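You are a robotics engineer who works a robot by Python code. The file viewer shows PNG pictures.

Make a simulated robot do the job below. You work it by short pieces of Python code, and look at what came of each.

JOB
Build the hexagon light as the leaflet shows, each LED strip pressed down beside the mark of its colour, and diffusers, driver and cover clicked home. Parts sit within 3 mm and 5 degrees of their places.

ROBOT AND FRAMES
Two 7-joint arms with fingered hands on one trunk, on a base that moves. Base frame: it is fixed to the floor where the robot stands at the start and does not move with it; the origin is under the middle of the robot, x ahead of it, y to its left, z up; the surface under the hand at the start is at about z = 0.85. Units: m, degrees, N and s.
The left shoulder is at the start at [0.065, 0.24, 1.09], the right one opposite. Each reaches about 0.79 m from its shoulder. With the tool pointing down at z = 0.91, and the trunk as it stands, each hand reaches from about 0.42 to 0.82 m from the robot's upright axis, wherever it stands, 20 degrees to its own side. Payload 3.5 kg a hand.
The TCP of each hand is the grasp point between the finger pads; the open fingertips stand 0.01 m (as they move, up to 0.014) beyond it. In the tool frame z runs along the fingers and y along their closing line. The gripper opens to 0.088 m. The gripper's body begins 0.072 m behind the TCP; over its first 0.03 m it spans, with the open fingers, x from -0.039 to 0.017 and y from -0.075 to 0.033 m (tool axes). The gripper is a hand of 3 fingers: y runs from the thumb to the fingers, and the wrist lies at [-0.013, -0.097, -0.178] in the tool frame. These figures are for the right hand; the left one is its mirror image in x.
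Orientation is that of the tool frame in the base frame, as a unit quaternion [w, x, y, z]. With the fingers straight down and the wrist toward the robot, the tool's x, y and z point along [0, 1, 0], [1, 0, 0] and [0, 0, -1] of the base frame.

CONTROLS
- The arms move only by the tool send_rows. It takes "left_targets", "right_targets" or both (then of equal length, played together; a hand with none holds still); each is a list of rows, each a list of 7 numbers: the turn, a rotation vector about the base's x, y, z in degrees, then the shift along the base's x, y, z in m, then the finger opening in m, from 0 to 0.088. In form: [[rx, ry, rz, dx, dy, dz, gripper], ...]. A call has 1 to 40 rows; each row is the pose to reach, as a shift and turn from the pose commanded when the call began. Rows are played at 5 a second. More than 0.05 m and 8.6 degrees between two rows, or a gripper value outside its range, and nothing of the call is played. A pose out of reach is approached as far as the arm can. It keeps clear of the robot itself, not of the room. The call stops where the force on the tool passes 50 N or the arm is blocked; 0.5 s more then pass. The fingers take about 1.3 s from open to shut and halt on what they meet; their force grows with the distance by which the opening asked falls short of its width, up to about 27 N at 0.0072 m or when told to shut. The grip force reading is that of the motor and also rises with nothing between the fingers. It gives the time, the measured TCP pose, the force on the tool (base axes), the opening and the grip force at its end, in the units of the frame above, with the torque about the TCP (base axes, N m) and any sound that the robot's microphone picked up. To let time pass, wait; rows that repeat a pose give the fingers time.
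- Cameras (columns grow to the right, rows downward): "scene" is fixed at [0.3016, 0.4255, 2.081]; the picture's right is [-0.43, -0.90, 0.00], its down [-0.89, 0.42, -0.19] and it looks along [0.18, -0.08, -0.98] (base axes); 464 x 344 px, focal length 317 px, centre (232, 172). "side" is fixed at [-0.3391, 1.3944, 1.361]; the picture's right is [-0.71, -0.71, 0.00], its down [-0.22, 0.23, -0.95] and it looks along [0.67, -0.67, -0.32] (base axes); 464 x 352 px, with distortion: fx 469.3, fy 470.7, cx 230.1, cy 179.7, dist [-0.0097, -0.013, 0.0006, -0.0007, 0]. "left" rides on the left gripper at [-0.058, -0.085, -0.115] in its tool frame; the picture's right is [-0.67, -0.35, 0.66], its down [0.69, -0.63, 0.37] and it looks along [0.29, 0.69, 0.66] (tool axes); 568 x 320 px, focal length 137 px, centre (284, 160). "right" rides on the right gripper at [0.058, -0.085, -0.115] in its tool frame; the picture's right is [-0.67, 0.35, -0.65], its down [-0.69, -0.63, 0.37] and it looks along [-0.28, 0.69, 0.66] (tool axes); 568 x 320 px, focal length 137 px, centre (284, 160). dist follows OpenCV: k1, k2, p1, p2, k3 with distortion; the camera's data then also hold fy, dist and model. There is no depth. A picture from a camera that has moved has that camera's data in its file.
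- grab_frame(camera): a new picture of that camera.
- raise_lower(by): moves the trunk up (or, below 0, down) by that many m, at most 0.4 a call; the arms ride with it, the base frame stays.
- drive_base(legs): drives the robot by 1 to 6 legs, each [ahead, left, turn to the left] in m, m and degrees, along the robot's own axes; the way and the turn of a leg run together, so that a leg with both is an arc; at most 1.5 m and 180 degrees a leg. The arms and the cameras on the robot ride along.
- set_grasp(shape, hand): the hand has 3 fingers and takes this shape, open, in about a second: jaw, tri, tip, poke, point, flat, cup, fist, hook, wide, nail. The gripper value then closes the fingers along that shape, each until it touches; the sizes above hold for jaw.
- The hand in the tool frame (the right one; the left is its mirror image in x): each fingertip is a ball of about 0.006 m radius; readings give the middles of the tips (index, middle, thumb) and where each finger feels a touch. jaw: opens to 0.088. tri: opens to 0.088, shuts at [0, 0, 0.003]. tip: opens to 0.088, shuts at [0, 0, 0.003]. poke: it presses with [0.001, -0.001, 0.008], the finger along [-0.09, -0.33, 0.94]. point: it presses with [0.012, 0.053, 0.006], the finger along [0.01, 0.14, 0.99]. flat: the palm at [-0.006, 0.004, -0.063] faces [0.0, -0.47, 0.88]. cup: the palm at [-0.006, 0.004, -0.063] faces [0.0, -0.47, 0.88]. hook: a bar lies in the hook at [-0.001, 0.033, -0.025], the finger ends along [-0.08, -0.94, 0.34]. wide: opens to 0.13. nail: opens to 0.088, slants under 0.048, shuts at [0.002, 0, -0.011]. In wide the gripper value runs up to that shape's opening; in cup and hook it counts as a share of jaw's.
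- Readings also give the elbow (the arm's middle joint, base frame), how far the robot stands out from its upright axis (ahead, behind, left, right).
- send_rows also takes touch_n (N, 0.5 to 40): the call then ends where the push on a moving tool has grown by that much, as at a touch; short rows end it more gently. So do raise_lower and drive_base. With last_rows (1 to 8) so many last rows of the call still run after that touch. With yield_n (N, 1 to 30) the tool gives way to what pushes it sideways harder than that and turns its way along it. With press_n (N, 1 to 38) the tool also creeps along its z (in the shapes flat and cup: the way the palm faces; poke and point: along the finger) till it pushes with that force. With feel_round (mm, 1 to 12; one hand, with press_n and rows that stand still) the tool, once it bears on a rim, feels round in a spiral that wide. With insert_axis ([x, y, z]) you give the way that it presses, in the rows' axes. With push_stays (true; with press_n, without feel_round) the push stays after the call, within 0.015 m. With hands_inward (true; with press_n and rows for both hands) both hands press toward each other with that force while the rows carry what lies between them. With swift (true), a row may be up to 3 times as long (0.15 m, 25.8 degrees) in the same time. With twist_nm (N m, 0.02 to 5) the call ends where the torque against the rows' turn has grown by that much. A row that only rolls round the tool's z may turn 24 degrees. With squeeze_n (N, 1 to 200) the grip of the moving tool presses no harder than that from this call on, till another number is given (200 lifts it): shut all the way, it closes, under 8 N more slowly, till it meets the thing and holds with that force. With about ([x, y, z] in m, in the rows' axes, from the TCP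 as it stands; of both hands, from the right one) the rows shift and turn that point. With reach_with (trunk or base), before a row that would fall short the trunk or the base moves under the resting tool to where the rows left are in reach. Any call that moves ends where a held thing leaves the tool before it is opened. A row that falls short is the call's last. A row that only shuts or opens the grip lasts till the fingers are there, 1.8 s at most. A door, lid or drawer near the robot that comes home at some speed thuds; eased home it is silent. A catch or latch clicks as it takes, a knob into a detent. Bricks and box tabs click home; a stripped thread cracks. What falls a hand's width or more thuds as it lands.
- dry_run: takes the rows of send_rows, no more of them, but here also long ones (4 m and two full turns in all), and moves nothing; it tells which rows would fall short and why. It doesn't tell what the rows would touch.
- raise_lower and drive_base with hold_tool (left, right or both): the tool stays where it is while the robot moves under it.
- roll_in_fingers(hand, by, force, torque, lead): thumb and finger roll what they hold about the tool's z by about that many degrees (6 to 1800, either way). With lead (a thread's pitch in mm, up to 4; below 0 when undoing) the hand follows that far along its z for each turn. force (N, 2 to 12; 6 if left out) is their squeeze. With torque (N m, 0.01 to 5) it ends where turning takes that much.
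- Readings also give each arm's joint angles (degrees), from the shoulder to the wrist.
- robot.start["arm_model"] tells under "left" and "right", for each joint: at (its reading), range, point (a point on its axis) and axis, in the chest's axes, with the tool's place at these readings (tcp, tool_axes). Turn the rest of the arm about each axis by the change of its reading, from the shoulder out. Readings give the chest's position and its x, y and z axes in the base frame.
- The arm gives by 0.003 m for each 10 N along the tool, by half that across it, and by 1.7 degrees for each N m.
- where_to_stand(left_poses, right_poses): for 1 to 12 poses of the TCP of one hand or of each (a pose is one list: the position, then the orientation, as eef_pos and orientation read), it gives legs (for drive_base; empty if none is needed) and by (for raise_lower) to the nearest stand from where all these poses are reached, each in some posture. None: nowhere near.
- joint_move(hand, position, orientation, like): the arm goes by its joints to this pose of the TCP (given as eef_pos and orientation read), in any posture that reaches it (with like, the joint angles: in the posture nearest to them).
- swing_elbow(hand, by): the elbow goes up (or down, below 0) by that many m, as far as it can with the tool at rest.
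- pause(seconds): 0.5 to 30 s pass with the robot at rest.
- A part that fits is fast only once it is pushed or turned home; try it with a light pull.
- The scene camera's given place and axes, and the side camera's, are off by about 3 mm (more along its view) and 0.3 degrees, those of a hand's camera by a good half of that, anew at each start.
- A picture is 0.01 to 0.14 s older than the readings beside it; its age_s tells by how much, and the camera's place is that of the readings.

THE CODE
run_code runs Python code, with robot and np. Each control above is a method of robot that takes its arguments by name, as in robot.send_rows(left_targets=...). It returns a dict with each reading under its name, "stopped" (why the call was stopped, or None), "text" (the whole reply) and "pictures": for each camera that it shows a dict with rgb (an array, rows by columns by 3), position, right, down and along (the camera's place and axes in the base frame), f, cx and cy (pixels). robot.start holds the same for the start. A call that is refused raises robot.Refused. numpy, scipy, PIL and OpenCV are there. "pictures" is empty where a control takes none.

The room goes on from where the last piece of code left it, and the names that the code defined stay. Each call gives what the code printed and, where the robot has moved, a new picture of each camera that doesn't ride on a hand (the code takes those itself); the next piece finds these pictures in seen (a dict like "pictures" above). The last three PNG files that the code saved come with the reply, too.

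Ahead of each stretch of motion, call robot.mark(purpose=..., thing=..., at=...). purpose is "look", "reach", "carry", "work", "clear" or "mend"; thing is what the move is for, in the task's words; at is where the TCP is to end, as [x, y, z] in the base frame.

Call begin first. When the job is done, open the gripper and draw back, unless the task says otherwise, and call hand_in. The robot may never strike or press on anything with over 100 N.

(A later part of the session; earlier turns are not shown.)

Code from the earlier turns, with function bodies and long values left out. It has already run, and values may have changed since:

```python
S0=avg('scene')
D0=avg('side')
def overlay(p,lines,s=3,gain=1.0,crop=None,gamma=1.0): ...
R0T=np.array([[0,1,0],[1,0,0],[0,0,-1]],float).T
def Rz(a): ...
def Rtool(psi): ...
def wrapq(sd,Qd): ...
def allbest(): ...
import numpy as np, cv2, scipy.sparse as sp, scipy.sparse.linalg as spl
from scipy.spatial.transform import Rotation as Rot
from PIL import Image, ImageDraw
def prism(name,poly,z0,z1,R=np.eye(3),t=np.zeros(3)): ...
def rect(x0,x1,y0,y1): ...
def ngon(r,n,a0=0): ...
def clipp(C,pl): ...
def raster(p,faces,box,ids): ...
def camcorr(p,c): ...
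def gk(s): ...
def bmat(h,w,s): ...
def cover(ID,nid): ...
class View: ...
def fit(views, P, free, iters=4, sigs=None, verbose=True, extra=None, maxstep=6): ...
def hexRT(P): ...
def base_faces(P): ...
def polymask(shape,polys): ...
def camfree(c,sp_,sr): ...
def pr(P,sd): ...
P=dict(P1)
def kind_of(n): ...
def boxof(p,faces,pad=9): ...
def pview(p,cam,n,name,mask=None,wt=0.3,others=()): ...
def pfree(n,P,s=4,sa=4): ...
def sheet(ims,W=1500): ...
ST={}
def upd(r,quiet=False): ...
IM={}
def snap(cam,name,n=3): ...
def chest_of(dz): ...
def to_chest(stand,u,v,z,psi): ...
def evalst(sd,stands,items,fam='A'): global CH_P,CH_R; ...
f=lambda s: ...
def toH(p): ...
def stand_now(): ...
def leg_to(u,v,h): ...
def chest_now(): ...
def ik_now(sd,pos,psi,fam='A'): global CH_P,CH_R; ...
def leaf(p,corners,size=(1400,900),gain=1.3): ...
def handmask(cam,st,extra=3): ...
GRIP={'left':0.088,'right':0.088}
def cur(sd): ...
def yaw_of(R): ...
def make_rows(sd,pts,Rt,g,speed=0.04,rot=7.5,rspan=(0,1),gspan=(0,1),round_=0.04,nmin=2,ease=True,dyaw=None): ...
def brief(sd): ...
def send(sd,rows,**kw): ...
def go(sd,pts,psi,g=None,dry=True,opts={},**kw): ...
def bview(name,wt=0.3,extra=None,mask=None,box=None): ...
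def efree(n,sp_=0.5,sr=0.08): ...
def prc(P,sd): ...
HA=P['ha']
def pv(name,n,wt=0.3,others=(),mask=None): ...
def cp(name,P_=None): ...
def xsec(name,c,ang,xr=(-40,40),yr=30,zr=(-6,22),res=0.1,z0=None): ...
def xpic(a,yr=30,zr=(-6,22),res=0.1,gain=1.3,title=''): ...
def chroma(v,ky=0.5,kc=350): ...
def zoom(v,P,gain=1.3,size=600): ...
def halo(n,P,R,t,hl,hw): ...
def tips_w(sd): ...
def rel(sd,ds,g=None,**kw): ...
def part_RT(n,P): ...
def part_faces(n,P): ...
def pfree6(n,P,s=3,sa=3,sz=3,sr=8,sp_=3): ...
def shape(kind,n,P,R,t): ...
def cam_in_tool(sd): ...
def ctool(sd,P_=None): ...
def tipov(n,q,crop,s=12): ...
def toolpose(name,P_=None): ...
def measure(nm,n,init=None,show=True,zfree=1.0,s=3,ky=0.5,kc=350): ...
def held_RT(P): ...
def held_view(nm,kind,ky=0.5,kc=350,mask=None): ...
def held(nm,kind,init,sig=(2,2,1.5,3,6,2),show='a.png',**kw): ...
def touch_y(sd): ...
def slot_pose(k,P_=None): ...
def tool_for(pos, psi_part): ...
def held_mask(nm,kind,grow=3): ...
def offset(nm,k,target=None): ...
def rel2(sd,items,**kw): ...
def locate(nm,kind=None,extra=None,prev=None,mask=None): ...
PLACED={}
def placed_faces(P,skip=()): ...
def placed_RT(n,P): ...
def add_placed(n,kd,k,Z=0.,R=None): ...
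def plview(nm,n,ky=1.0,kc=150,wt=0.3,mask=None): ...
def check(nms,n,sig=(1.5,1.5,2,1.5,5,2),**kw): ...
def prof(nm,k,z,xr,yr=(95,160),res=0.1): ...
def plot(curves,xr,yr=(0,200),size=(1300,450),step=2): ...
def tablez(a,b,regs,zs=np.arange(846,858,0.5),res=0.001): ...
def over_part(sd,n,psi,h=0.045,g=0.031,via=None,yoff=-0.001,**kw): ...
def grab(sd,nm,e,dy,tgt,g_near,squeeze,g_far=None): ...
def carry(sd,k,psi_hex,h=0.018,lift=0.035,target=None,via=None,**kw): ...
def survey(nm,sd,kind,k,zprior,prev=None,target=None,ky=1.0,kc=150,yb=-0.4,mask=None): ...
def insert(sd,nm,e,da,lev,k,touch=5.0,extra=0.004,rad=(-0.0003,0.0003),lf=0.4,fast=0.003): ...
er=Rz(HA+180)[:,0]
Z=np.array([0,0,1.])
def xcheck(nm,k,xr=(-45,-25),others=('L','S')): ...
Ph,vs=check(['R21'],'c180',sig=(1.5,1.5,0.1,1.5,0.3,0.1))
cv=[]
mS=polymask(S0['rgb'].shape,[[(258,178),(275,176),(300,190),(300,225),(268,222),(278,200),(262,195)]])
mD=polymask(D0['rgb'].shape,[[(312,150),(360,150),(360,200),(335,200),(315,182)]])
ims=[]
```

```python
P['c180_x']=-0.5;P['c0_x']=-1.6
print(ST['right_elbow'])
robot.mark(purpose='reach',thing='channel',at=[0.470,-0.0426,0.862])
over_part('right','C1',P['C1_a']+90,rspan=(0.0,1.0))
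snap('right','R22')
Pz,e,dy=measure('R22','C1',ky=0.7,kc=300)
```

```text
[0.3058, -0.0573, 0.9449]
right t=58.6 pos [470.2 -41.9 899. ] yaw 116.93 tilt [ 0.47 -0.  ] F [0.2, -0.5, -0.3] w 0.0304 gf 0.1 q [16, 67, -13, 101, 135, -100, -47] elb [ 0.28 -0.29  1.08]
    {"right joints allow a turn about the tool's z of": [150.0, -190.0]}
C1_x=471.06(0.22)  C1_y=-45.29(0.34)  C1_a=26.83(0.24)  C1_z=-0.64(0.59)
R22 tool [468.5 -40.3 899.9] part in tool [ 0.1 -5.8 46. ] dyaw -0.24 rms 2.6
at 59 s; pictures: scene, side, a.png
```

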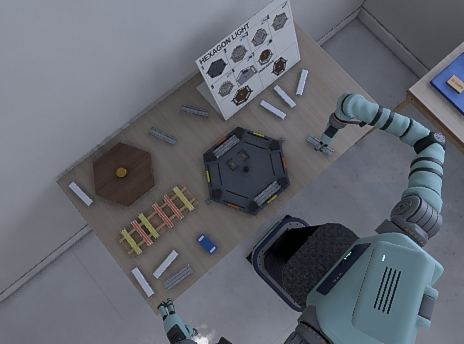

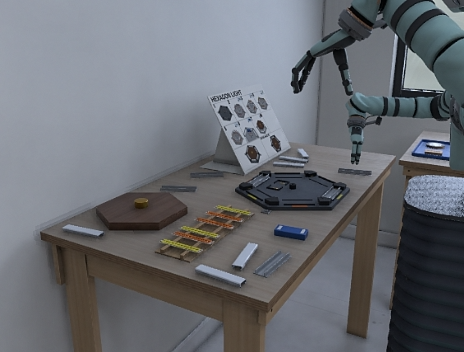

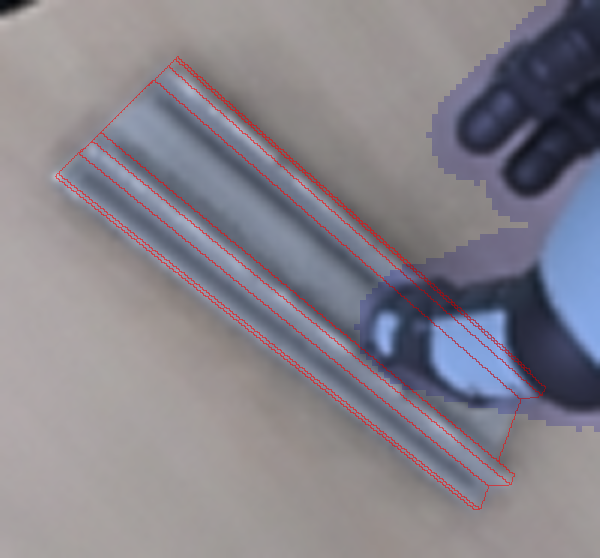

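```python
locate('R22',extra=placed_faces)
Pz,e,dy=measure('R22','C1',ky=0.7,kc=300,zfree=0.6,show=False)
r=grab('right','R22',e,dy,(-0.8,-1.6,8.0),0.026,10)
print(ST['right_fingertips'])
snap('right','R23')
v=held('R23','C',(-0.8,-2,8.5,0,0,0),sig=(2,3,3,3,0.5,0.3),ky=0.7,kc=300,show='b.png')
```

```text
R22 cam err [ 2.08 -1.86  1.12  0.07  0.06 -0.11] rms 2.4 tool [467.6 -37.5 901.4]
C1_x=470.78(0.23)  C1_y=-43.58(0.33)  C1_a=27.15(0.27)  C1_z=-0.10(0.47)
R22 tool [467.6 -37.5 901.4] part in tool [ 0.1 -7.  46.9] dyaw -0.02 rms 2.7
right t=60.6 pos [470.3 -45.7 861.4] yaw 116.96 tilt [-0.03  0.11] F [-0.1, -0.5, 1.2] w 0.0248 gf 9.8 q [15, 63, -15, 97, 131, -99, -51] elb [ 0.28 -0.28  1.06]
    {'left_mean force': [-0.14, -0.15, -0.16], 'right_mean force': [-0.41, -0.16, 1.28], 'right_touch': [[0.0052, 0.0128, 0.0031], [-0.0089, 0.0128, 0.0028], [-0.0002, -0.0106, 0.0019]], "right joints allow a turn about the tool's z of": [200.0, -180.0]}
[[0.0042, 0.0171, 0.0029], [-0.0087, 0.0184, 0.0025], [-0.0001, -0.0148, 0.0023]]
h_x=-1.42(0.21)  h_y=-0.42(0.40)  h_z=8.75(0.54)  h_a=-0.57(0.31)  h_r=-0.13(0.48)  h_p=-0.00(0.28)
rms 2.3
at 61 s; pictures: scene, side, b.png
```

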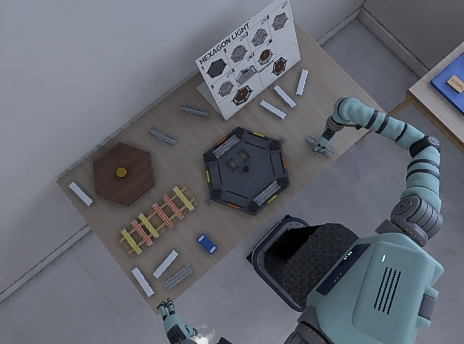

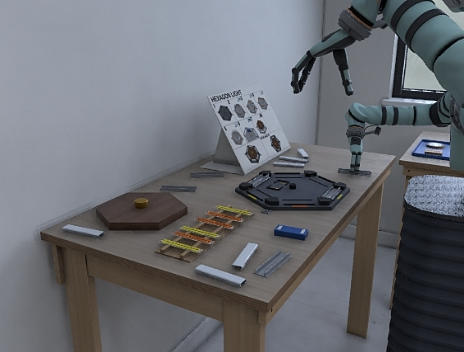

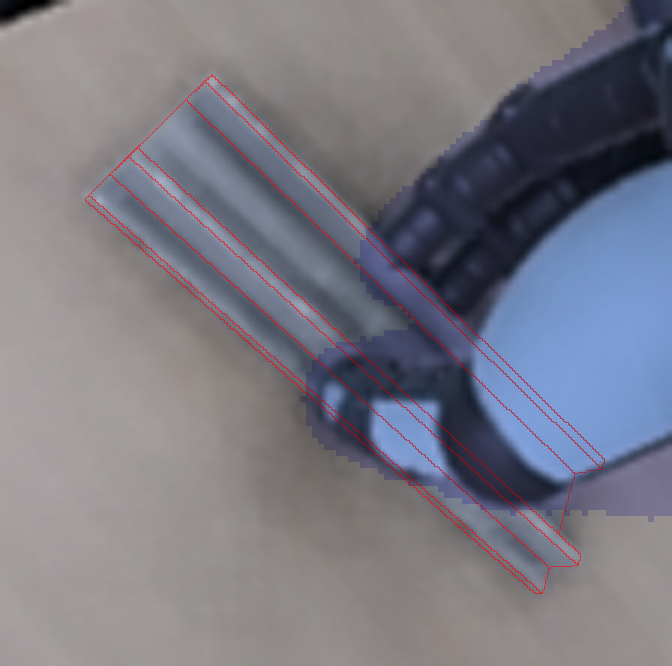

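```python
robot.mark(purpose='carry',thing='channel',at=[float(x) for x in slot_pose(240)[0]+[0,0,0.01]])
carry('right',240,60)
e,da,lev=survey('R24','right','C',240,8.8,yb=-1.6)
```

```text
right t=62.8 pos [473.1 149.6 891.7] yaw 75.64 tilt [-0.21  0.14] F [1.0, 0.6, -0.5] w 0.0239 gf 10.1 q [30, 49, -29, 114, 84, -79, 14] elb [ 0.33 -0.2   1.02]
    {'right_touch': [[0.0044, 0.0133, 0.0033], [-0.0095, 0.0124, 0.0025], [0.0004, -0.0113, 0.0032]], "right joints allow a turn about the tool's z of": [120.0, -250.0]}
h_x=-1.48(0.25)  h_y=-0.41(0.32)  h_z=9.14(0.39)  h_a=-1.35(0.32)  h_r=1.12(1.17)  h_p=0.16(0.46)
rms 3.4
R24 cam err [ 1.59 -1.68  0.55  0.    0.14 -0.02] rms 2.4 tool [472.1 152.5 892.8]
slot-part (radial,tangential,z) mm [  3.38   2.39 -18.22] dyaw 0.70 level [-0.27  1.27  0.  ]
at 63 s; pictures: scene, side, a.png
```

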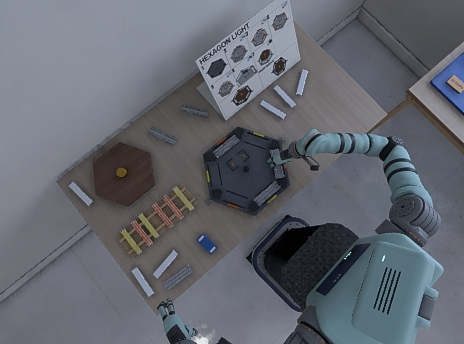

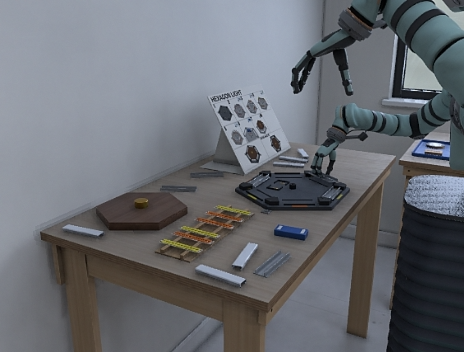

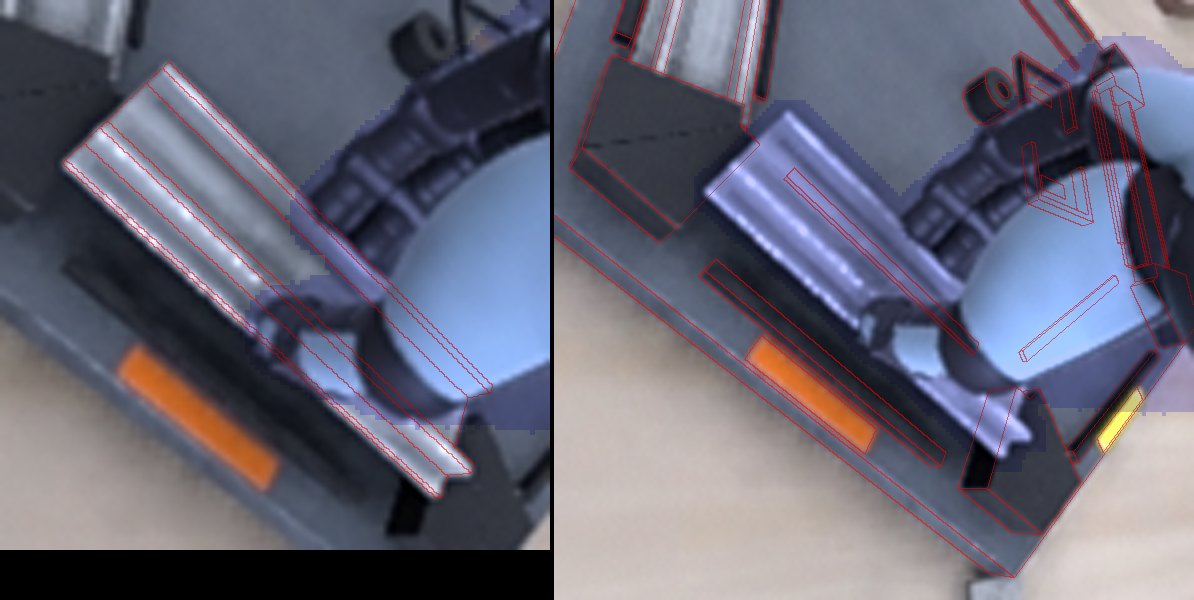

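```python
def nudge(sd,nm,e,da,lev,k,h,rad=0.0,lf=0.3,n=3):
    t,R=toolpose(nm); rv=np.array([lev[0]*lf,lev[1]*lf,da]); th=R@held_RT(P)[1]
    e=e-(Rot.from_rotvec(np.radians(rv)).as_matrix()@th-th); d=e+Rz(HA+k)[:,0]*rad+[0,0,h]
    return rel2(sd,[(rv*f,d*f,GRIP[sd]) for f in np.arange(1,n+1)/n])
r=nudge('right','R24',e,da,lev,240,0.0150,-0.0006,n=2)
e,da,lev=survey('R25','right','C',240,8.8,yb=-1.6,prev='R24')
```

```text
right t=63.7 pos [475.3 144.7 888.2] yaw 76.11 tilt [ 0.2  -0.26] F [0.0, 0.2, -0.2] w 0.0239 gf 10.3 q [29, 49, -29, 113, 85, -78, 12] elb [ 0.33 -0.2   1.02]
    {'right_touch': [[0.0043, 0.0129, 0.003], [-0.0084, 0.0135, 0.003], [-0.0003, -0.011, 0.0029]], "right joints allow a turn about the tool's z of": [120.0, -250.0]}
h_x=-1.56(0.24)  h_y=-0.31(0.30)  h_z=9.23(0.38)  h_a=-0.98(0.33)  h_r=0.41(1.13)  h_p=0.14(0.47)
rms 3.3
R25 cam err [ 1.35 -1.97 -0.13  0.02  0.01 -0.07] rms 2.3 tool [474.3 149.  889.7]
slot-part (radial,tangential,z) mm [  0.78  -0.72 -15.09] dyaw -0.19 level [-0.31  0.16  0.  ]
at 64 s; pictures: scene, side, a.png
```

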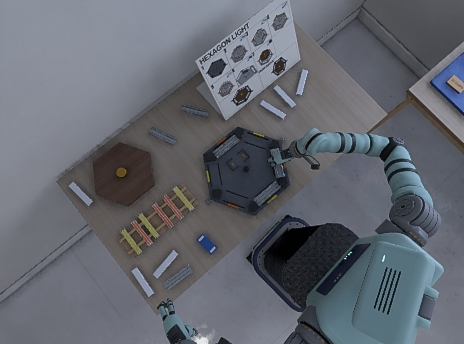

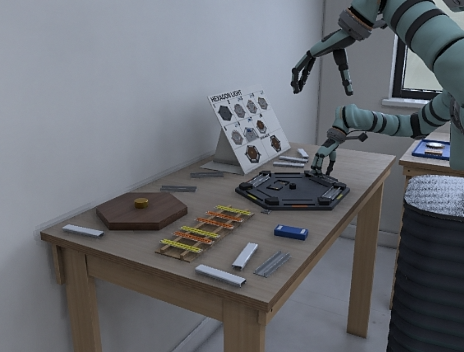

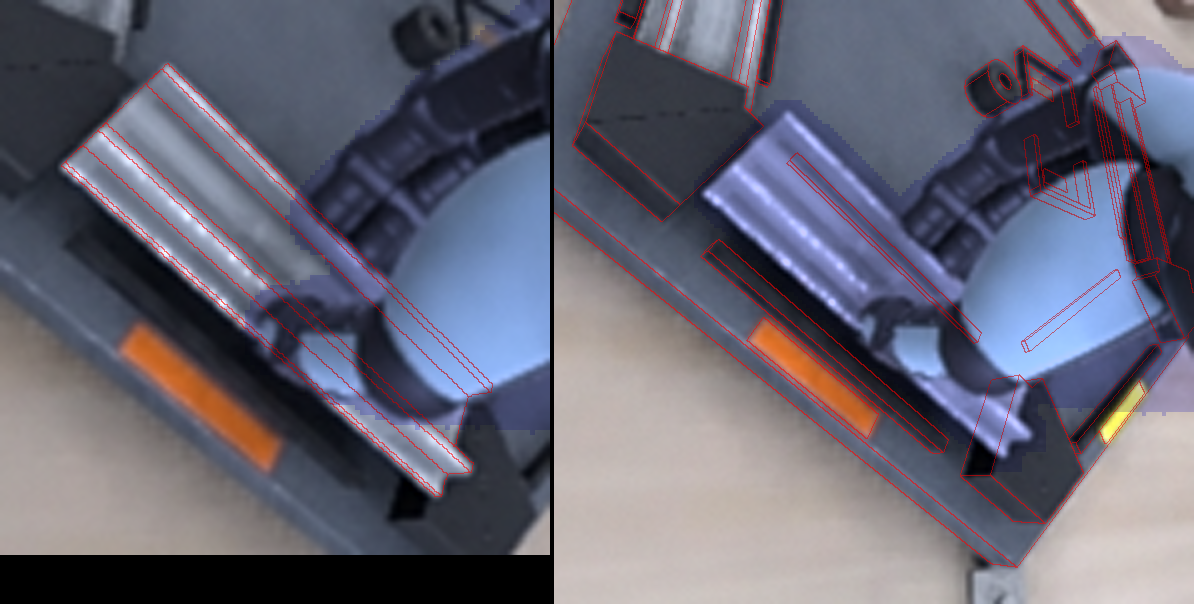

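```python
def seat_channel(sd,nm,e,da,k,zend=0.0005):
    rv=np.array([0,0,da]); h=-e[2]; er=Rz(HA+k)[:,0]; exy=np.array([e[0],e[1],0]); g=GRIP[sd]
    pl=[(h-0.0005,-0.0006),(0.0135,-0.0006),(0.012,-0.0006),(0.010,-0.0006),(0.007,-0.0006),(0.0048,-0.0005),(0.0038,0.0004),(0.0032,0.0013),(0.002,0.0013),(zend,0.0012),(zend,0.0012)]
    return rel2(sd,[(rv,exy+er*r_+[0,0,z-h],g) for z,r_ in pl if z<h],touch_n=10)
r=seat_channel('right','R25',e,da,240)
e,da,lev=survey('R26','right','C',240,8.8,yb=-1.6,prev='R25')
```

```text
STOPPED: stopped in row 2 (right hand): the held thing left the tool; the commanded pose is now the measured one
right t=64.4 pos [475.4 145.  888.7] yaw 76.22 tilt [ 0.33 -0.15] F [-0.2, 0.7, 2.0] w 0.0097 gf 0.1 q [29, 49, -29, 113, 85, -78, 11] elb [ 0.33 -0.2   1.02]
    {'right_touch': [None, [-0.0125, 0.0085, 0.0092], None], "right joints allow a turn about the tool's z of": [120.0, -250.0], 'stopped in row 2 (right hand)': 'the held thing left the tool; the commanded pose is now the measured one'}
h_x=-3.63(0.47)  h_y=-2.76(0.33)  h_z=9.63(0.47)  h_a=-2.31(0.42)  h_r=-0.20(1.35)  h_p=-0.07(0.50)
rms 4.5
R26 cam err [ 1.54 -2.26  0.18 -0.01  0.03 -0.09] rms 2.4 tool [474.5 149.5 890. ]
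slot-part (radial,tangential,z) mm [ -1.09  -3.   -14.98] dyaw 1.15 level [-0.17 -0.46  0.  ]
at 65 s; pictures: scene, side, a.png
```

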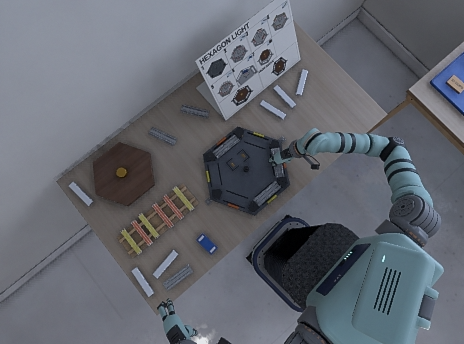

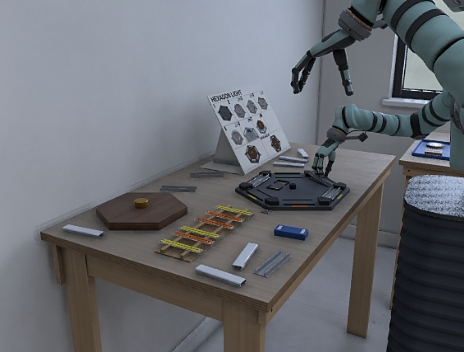

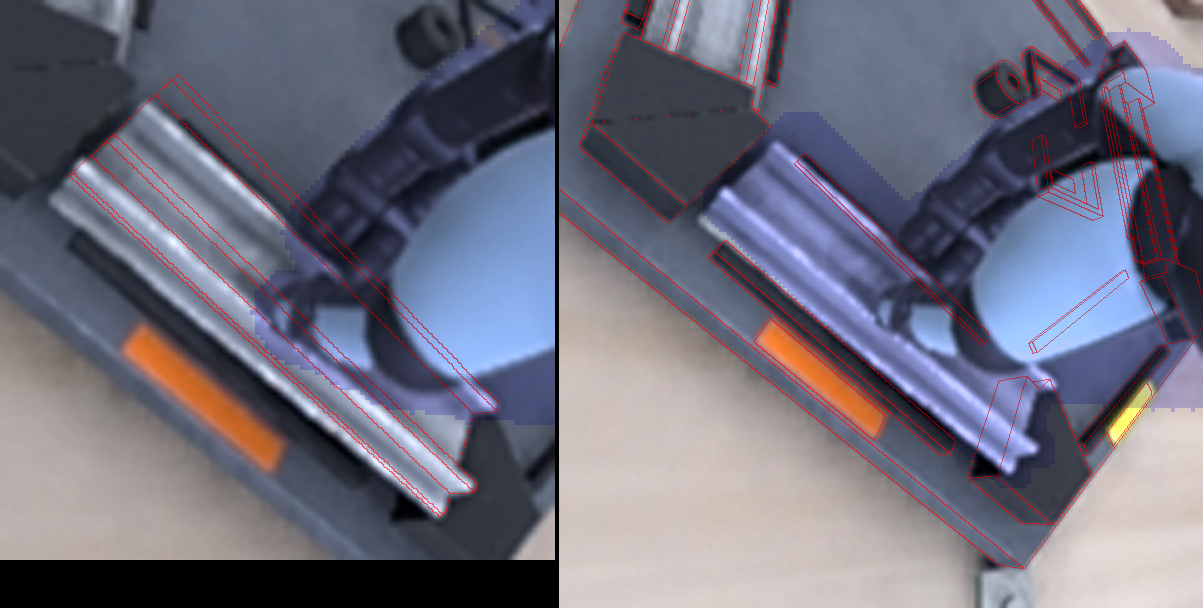

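```python
add_placed('c240','C',240)
P.update(c240_x=1.0,c240_y=2.0,c240_z=7.0,c240_p=-6.5,c240_a=0,c240_r=0)
PLACED.pop('c240'); m=held_mask('R26','C',12); locate('R26',extra=placed_faces,prev='R25',mask=m); PLACED['c240']='C'
snap('side','D26');snap('scene','S26')
for i in range(6): P['D26e%d'%i]=P['D21e%d'%i];P['S26e%d'%i]=P['S21e%d'%i]
vs=[plview('R26','c240')]
fr={'c240_'+k:(st,P['c240_'+k],s) for k,s,st in zip('xyzarp',(3,3,3,3,8,3),(0.4,0.4,0.4,0.5,1.5,0.6))}
Ph,sd=fit(vs,P,fr,10,sigs=[1.6,1.6,1.6,1.2,1.2,0.8],verbose=False);prc(Ph,sd)
vd=plview('D26','c240')
sheet([zoom(vs[0],Ph,1.6,750),zoom(vd,Ph,1.6,700),overlay(IM['R26'],[],7,1.8,(205,135,325,255))]).save('a.png')
print(ST['right_fingertips'])
```

```text
R26 cam err [ 1.73 -2.35  0.38  0.   -0.03 -0.13] rms 2.3 tool [474.6 149.7 890. ]
c240_x=2.17(0.43)  c240_y=3.43(0.36)  c240_z=7.92(0.58)  c240_a=-1.54(0.48)  c240_r=0.93(1.38)  c240_p=-6.80(0.75)
[[0.0046, 0.0103, 0.0024], [-0.0092, 0.011, 0.0027], [0.0002, -0.01, 0.0022]]
at 65 s; pictures: a.png
```

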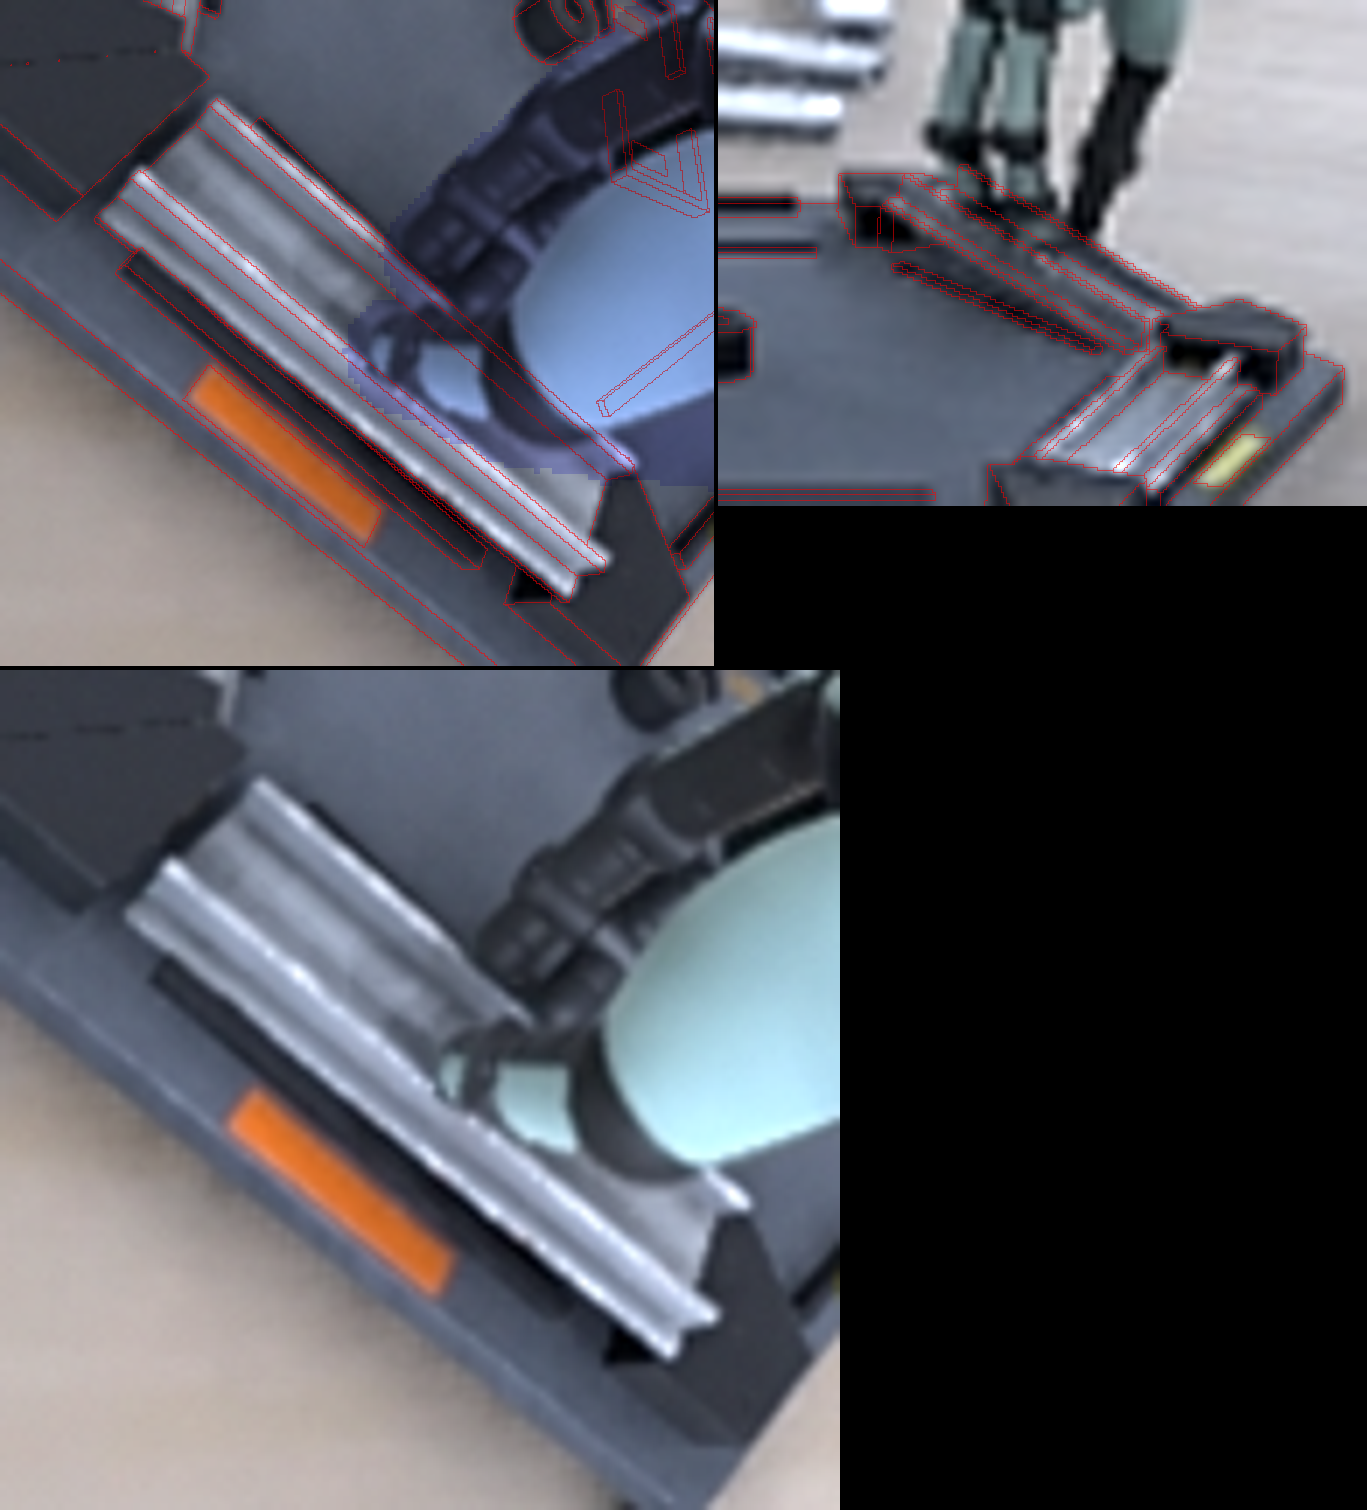

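```python
for k in fr: P[k]=Ph[k]
Rp,tp=placed_RT('c240',P); Rp=Rp@Rz(180); Rh=R0T.T@Rz(90); Rt=Rp@Rh.T
t,R=toolpose('R26'); tt=tp-Rt@np.array([-0.0012,-0.0012,0.0078]); d=tt-t; rv=np.degrees(Rot.from_matrix(Rt@R.T).as_rotvec()); print(np.round(d*1000,1),np.round(rv,2))
up=-Rt[:,2]
robot.mark(purpose='mend',thing='channel',at=[float(x) for x in tt])
it=[(rv*0.1,Z*0.003,0.020),(rv*0.6,d*[0.6,0.6,0]+Z*0.004,0.030),(rv,d+up*0.011,0.030),(rv,d+up*0.007,0.030),(rv,d+up*0.003,0.026),(rv,d+up*0.001,0.026),(rv,d,0.026)]
r=rel2('right',it)
snap('right','R27')
v=held('R27','C',(-1.2,-1.2,8,0,0,0),sig=(2,3,3,3,2,1.5),ky=1,kc=150); print(ST['right_fingertips'])
```

```text
[ 1.3 -3.3 -9. ] [-1.02 -6.53 -2.71]
right t=66.4 pos [476.5 142.7 880.5] yaw 73.48 tilt [-0.74 -6.73] F [-0.7, -0.3, 0.5] w 0.0260 gf 0.0 q [26, 48, -29, 117, 73, -76, 14] elb [ 0.32 -0.21  1.01]
    {'right_touch': [None, [-0.007, 0.0169, 0.0088], None], "right joints allow a turn about the tool's z of": [110.0, -250.0]}
h_x=-1.67(0.32)  h_y=-1.13(0.53)  h_z=8.25(0.63)  h_a=-1.43(0.61)  h_r=-0.14(1.22)  h_p=0.60(0.84)
rms 3.4
[[0.0054, 0.0191, 0.0029], [-0.0093, 0.0187, 0.0034], [-0.0005, -0.0201, 0.0028]]
at 66 s; pictures: scene, side, a.png
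```

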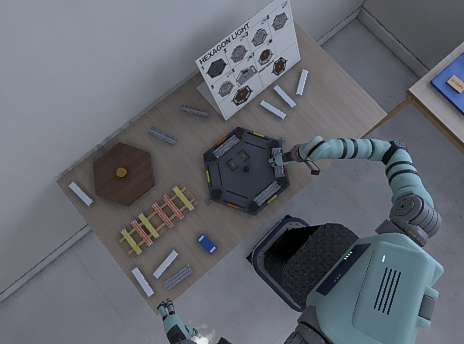

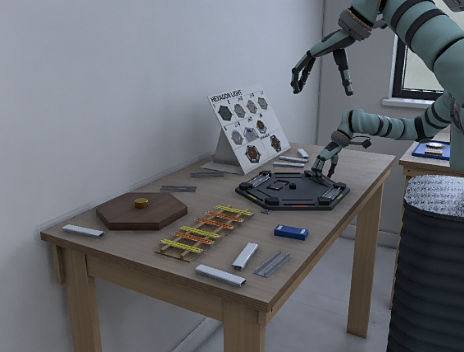

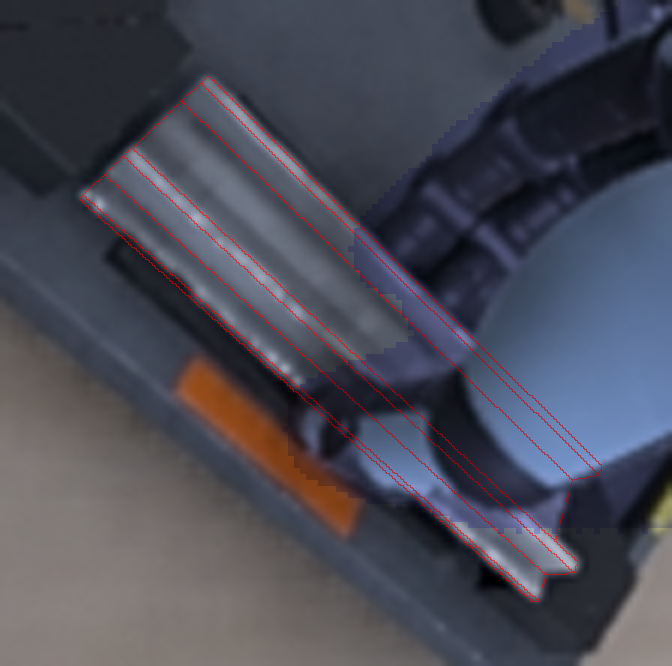

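```python
r=rel('right',[-up*0.0015,-up*0.0015,-up*0.0015],g=[0.026,0.0,0.0],squeeze_n=6)
print(ST['right_fingertips'])
snap('right','R28')
PLACED.pop('c240')
v=held('R28','C',(-1.6,-1.2,8,-1,0,0),sig=(2,3,3,3,2,1.5),ky=1,kc=150)
locate('R28','C',extra=placed_faces,prev='R26')
e,da,lev=offset('R28',240)
```

```text
right t=67.4 pos [476.4 143.  879.2] yaw 73.38 tilt [-0.64 -6.74] F [-0.7, 1.6, 4.4] w 0.0206 gf 5.9 q [26, 48, -29, 117, 73, -75, 14] elb [ 0.31 -0.2   1.01]
    {'left_mean force': [-0.07, -0.03, 0.04], 'right_mean force': [0.08, 1.53, 4.42], 'right_touch': [[0.0067, 0.0154, 0.007], [-0.0079, 0.0139, 0.0069], [-0.0003, -0.0128, 0.004]], "right joints allow a turn about the tool's z of": [110.0, -250.0]}
[[0.0055, 0.0156, 0.0038], [-0.0097, 0.0161, 0.0025], [0.0002, -0.0169, 0.0039]]
h_x=-2.16(0.31)  h_y=-0.60(0.48)  h_z=9.80(0.60)  h_a=-2.73(0.49)  h_r=0.04(1.25)  h_p=2.26(0.76)
rms 3.2
R28 cam err [ 2.6  -2.36 -0.34  0.02  0.02 -0.08] rms 2.0 tool [476.2 146.9 881.1]
slot-part (radial,tangential,z) mm [-0.98 -4.8  -6.23] dyaw 4.50 level [-9.01 -0.91  0.  ]
at 67 s; pictures: scene, side, a.png
```

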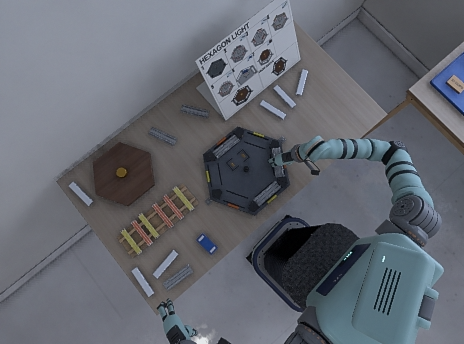

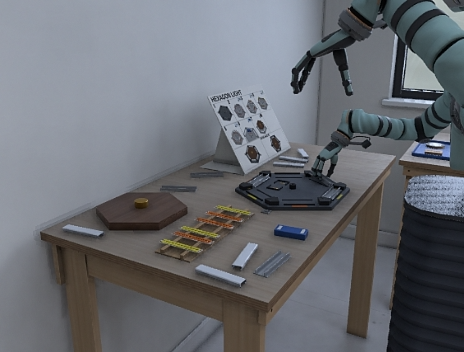

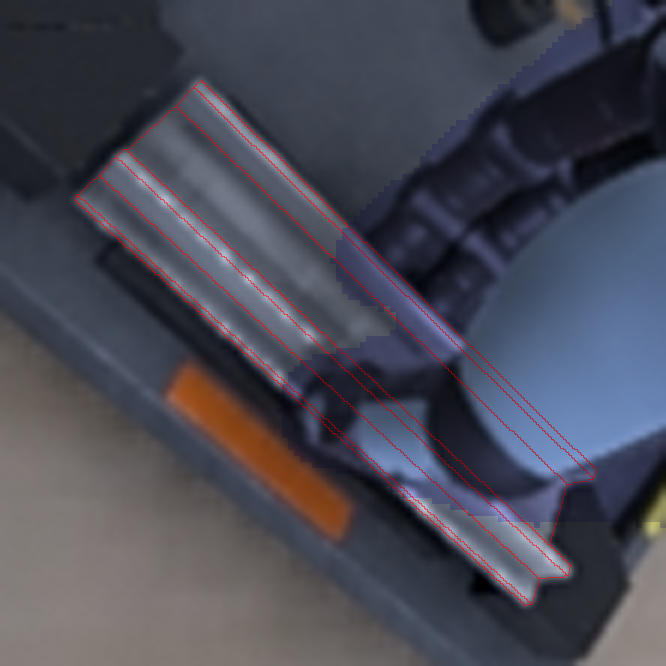

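```python
v=held('R28','C',(-1.6,-1.2,8.8,-1,0,0),sig=(2,3,0.6,3,0.7,0.3),ky=1,kc=150,show=None)
e,da,lev=offset('R28',240)
t,R=toolpose('R28'); tt,psi=tool_for(slot_pose(240)[0]+[0,0,0.017],HA+60); d=tt-t; rv=np.degrees(Rot.from_matrix(Rtool(psi)@R.T).as_rotvec()); print(np.round(d*1000,1),np.round(rv,2))
r=rel2('right',[(rv*0.1,Z*0.003,0),(rv*0.45,d*[0.3,0.3,0.7],0),(rv*0.85,d*[0.8,0.8,0.95],0),(rv,d,0)])
print(ST['right_fingertips'])
e,da,lev=survey('R29','right','C',240,8.8,yb=-1.6,prev='R28')
```

```text
h_x=-1.92(0.32)  h_y=-2.00(0.33)  h_z=8.53(0.41)  h_a=-1.26(0.29)  h_r=0.13(0.61)  h_p=0.16(0.28)
rms 3.4
slot-part (radial,tangential,z) mm [-2.4  -4.37 -7.43] dyaw 2.97 level [-6.93 -0.99  0.  ]
[-2.7  3.3  9.8] [0.49 6.87 2.87]
right t=68.5 pos [474.7 145.9 888. ] yaw 76.11 tilt [-0.2   0.26] F [-0.3, 0.2, -0.4] w 0.0192 gf 6.1 q [30, 50, -30, 113, 85, -78, 12] elb [ 0.34 -0.2   1.02]
    {'right_touch': [[0.0056, 0.0122, 0.0034], [-0.0095, 0.0129, 0.0027], [-0.0006, -0.0119, 0.0027]], "right joints allow a turn about the tool's z of": [120.0, -250.0]}
[[0.0055, 0.0156, 0.0038], [-0.0097, 0.0161, 0.0025], [0.0, -0.0165, 0.0021]]
h_x=-1.44(0.23)  h_y=-1.78(0.30)  h_z=8.49(0.39)  h_a=-1.57(0.32)  h_r=0.96(1.15)  h_p=0.80(0.46)
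rms 3.3
R29 cam err [ 1.41 -2.62  1.88 -0.13  0.21 -0.23] rms 2.1 tool [474.  148.4 888.9]
slot-part (radial,tangential,z) mm [ -1.41  -0.58 -14.99] dyaw 0.43 level [-1.08  1.38  0.  ]
at 68 s; pictures: scene, side, a.png
```

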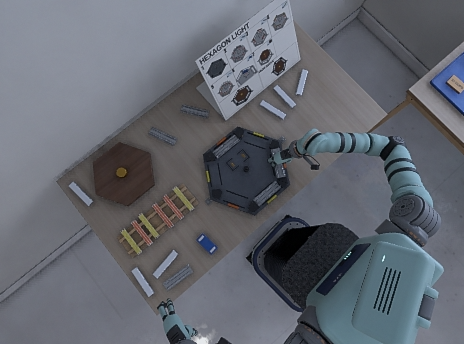

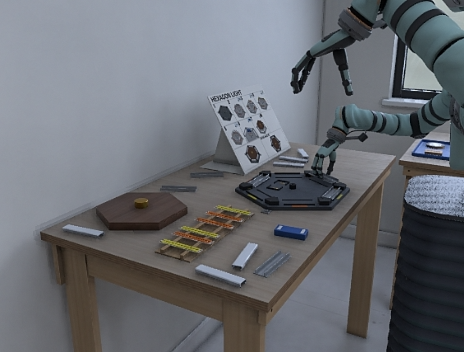

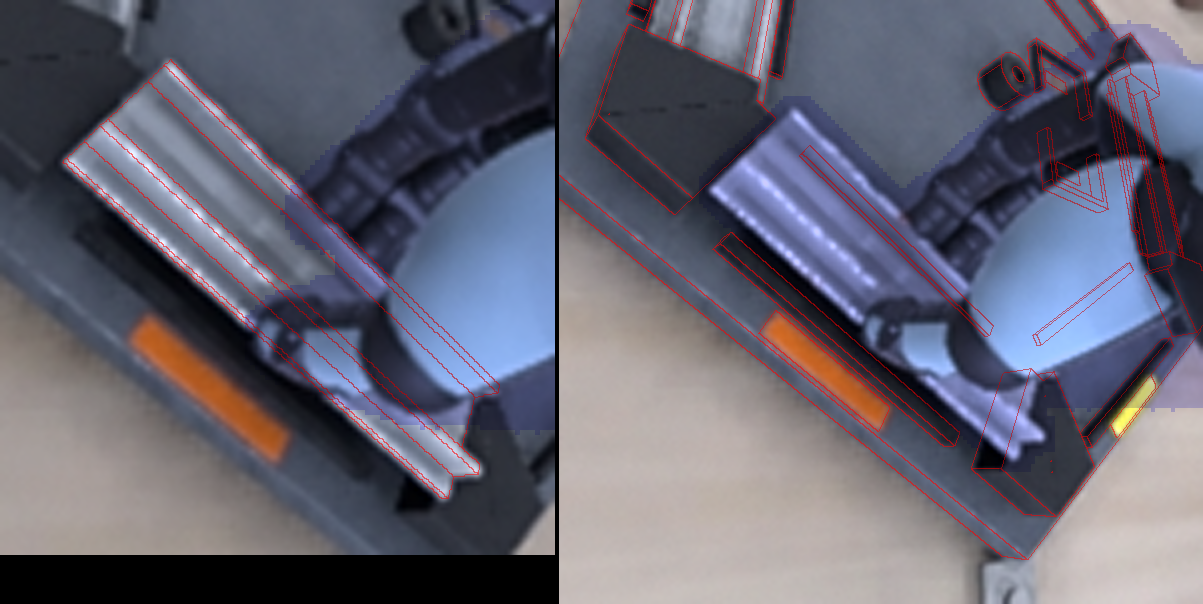

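```python
def seat_channel(sd,nm,e,da,k,zend=0.0005):
    rv=np.array([0,0,da]); h=-e[2]; er=Rz(HA+k)[:,0]; exy=np.array([e[0],e[1],0]); g=GRIP[sd]
    pl=[(h,-0.0006),(h-0.0004,-0.0006),(0.0135,-0.0006),(0.012,-0.0006),(0.010,-0.0006),(0.007,-0.0006),(0.0048,-0.0005),(0.0038,0.0004),(0.0032,0.0013),(0.002,0.0013),(zend,0.0012),(zend,0.0012)]
    return rel2(sd,[(rv,exy+er*r_+[0,0,z-h],g) for z,r_ in pl if z<=h])
r=seat_channel('right','R29',e,da,240)
e,da,lev=survey('R30','right','C',240,8.8,yb=-1.6,prev='R29')
```

```text
right t=70.9 pos [473.  148.4 880. ] yaw 76.56 tilt [0.13 0.1 ] F [1.5, 0.8, 14.9] w 0.0201 gf 6.2 q [29, 49, -30, 112, 84, -76, 10] elb [ 0.33 -0.2   1.02]
    {'right_touch': [[0.0063, 0.015, 0.0079], [-0.0086, 0.0115, 0.0053], [0.0002, -0.0139, 0.0033]], "right joints allow a turn about the tool's z of": [120.0, -250.0]}
h_x=-0.93(0.34)  h_y=-2.51(0.38)  h_z=8.63(0.45)  h_a=-3.92(0.48)  h_r=-2.21(1.25)  h_p=-0.78(0.52)
rms 4.5
R30 cam err [ 0.43 -3.11  0.26  0.02 -0.01 -0.11] rms 2.3 tool [472.8 151.5 881.3]
slot-part (radial,tangential,z) mm [ 0.59  1.94 -7.18] dyaw 2.39 level [ 0.74 -2.47  0.  ]
at 71 s; pictures: scene, side, a.png
```

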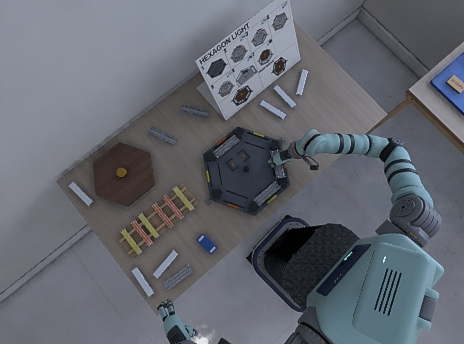

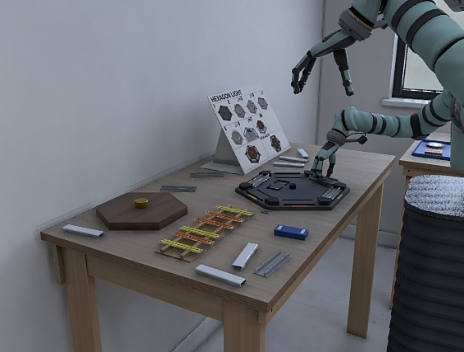

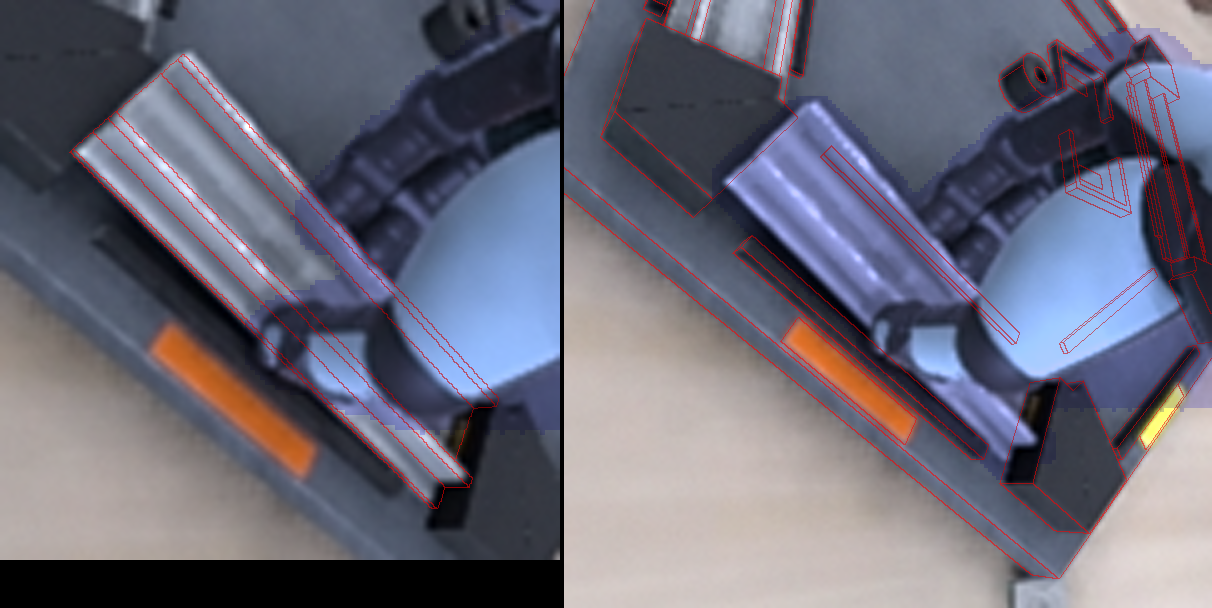

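```python
et=Rz(HA+240)[:,1]; er=Rz(HA+240)[:,0]
r=rel('right',[Z*0.003,Z*0.0055,Z*0.006+et*0.001,Z*0.006+et*0.002,Z*0.0055+et*0.0025,Z*0.0055+et*0.0025])
snap('right','R31')
v=held('R31','C',(-1.2,-1.8,8.8,-1.5,0,-6),sig=(2,1,0.8,3,2,3),ky=1,kc=150,show=None)
locate('R31','C',extra=placed_faces,prev='R30')
e,da,lev=offset('R31',240)
sheet([zoom(v,P,1.7,650),overlay(IM['R31'],[],7,1.8,(205,135,325,255))]).save('a.png')
```

```text
right t=72.2 pos [476.6 147.8 878.4] yaw 76.56 tilt [-0.31  0.27] F [-1.9, 1.5, -0.9] w 0.0192 gf 5.9 q [30, 49, -30, 112, 84, -76, 10] elb [ 0.33 -0.2   1.02]
    {'right_touch': [[0.0071, 0.0132, 0.0064], [-0.0084, 0.0112, 0.0035], [-0.0004, -0.0133, 0.0034]], "right joints allow a turn about the tool's z of": [120.0, -250.0]}
h_x=-0.72(0.32)  h_y=-1.69(0.36)  h_z=8.99(0.51)  h_a=-0.79(0.42)  h_r=-0.75(1.26)  h_p=-3.51(0.66)
rms 3.4
R31 cam err [ 0.93 -1.11  0.4   0.08  0.04  0.09] rms 2.2 tool [474.3 149.6 880.1]
slot-part (radial,tangential,z) mm [-0.09  0.3  -5.7 ] dyaw -0.79 level [ 3.63 -0.35  0.  ]
at 72 s; pictures: scene, side, a.png
```

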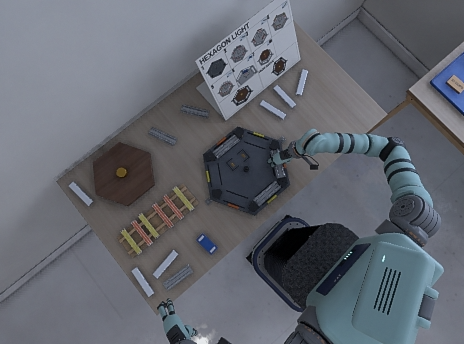

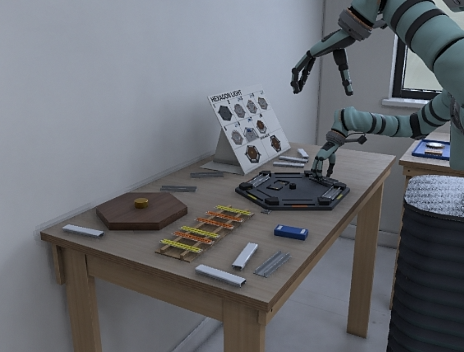

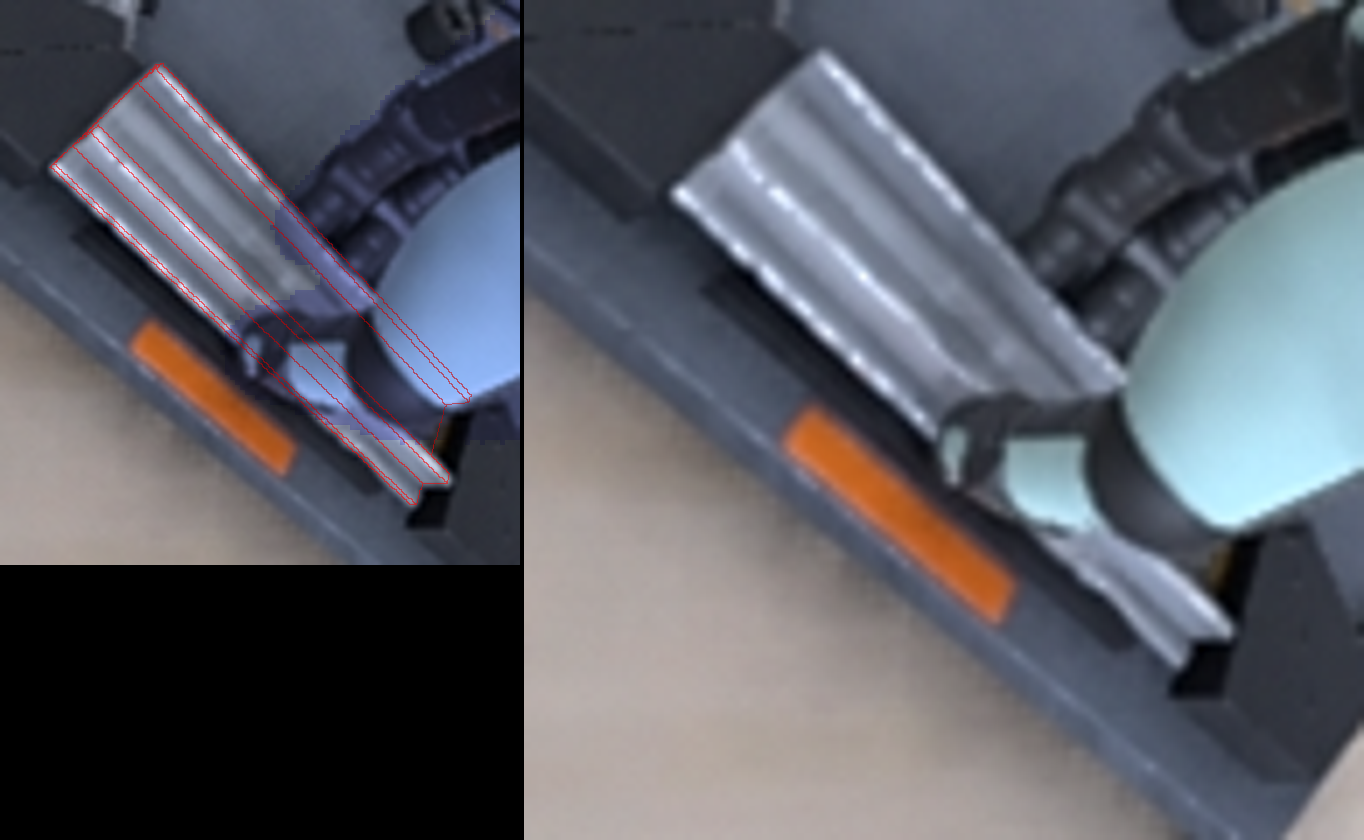

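```python
rv=np.array([0,0,-0.5])
r=rel2('right',[(rv,-Z*0.001-et*0.0003,0),(rv,-Z*0.002-et*0.0003+er*0.0006,0),(rv,-Z*0.003-et*0.0003+er*0.0012,0),(rv,-Z*0.0042-et*0.0003+er*0.0012,0),(rv,-Z*0.0054-et*0.0003+er*0.0012,0),(rv,-Z*0.0054-et*0.0003+er*0.0012,0)])
snap('right','R32')
v=held('R32','C',(-1.0,-1.8,8.8,-1.0,0,-1),sig=(2,1,0.8,3,2,2),ky=1,kc=150,show=None)
locate('R32','C',extra=placed_faces,prev='R31')
e,da,lev=offset('R32',240)
sheet([zoom(v,P,1.7,650),overlay(IM['R32'],[],7,1.8,(205,135,325,255))]).save('a.png')
```

```text
right t=73.6 pos [474.2 145.6 877. ] yaw 76.11 tilt [-0.43  0.28] F [-1.0, -0.3, 7.6] w 0.0204 gf 5.8 q [29, 49, -30, 112, 84, -76, 11] elb [ 0.33 -0.2   1.02]
    {'right_touch': [[0.0052, 0.0126, 0.003], [-0.0086, 0.0119, 0.0025], [0.0003, -0.0143, 0.0063]], "right joints allow a turn about the tool's z of": [120.0, -250.0]}
h_x=-1.56(0.26)  h_y=-0.82(0.40)  h_z=9.52(0.46)  h_a=-1.27(0.46)  h_r=0.84(1.16)  h_p=1.93(0.75)
rms 2.9
R32 cam err [ 1.13 -1.64 -0.03  0.02  0.07  0.02] rms 2.1 tool [474.  148.3 878.4]
slot-part (radial,tangential,z) mm [-0.55 -0.66 -3.46] dyaw 0.13 level [-1.92  1.39  0.  ]
at 74 s; pictures: scene, side, a.png
```

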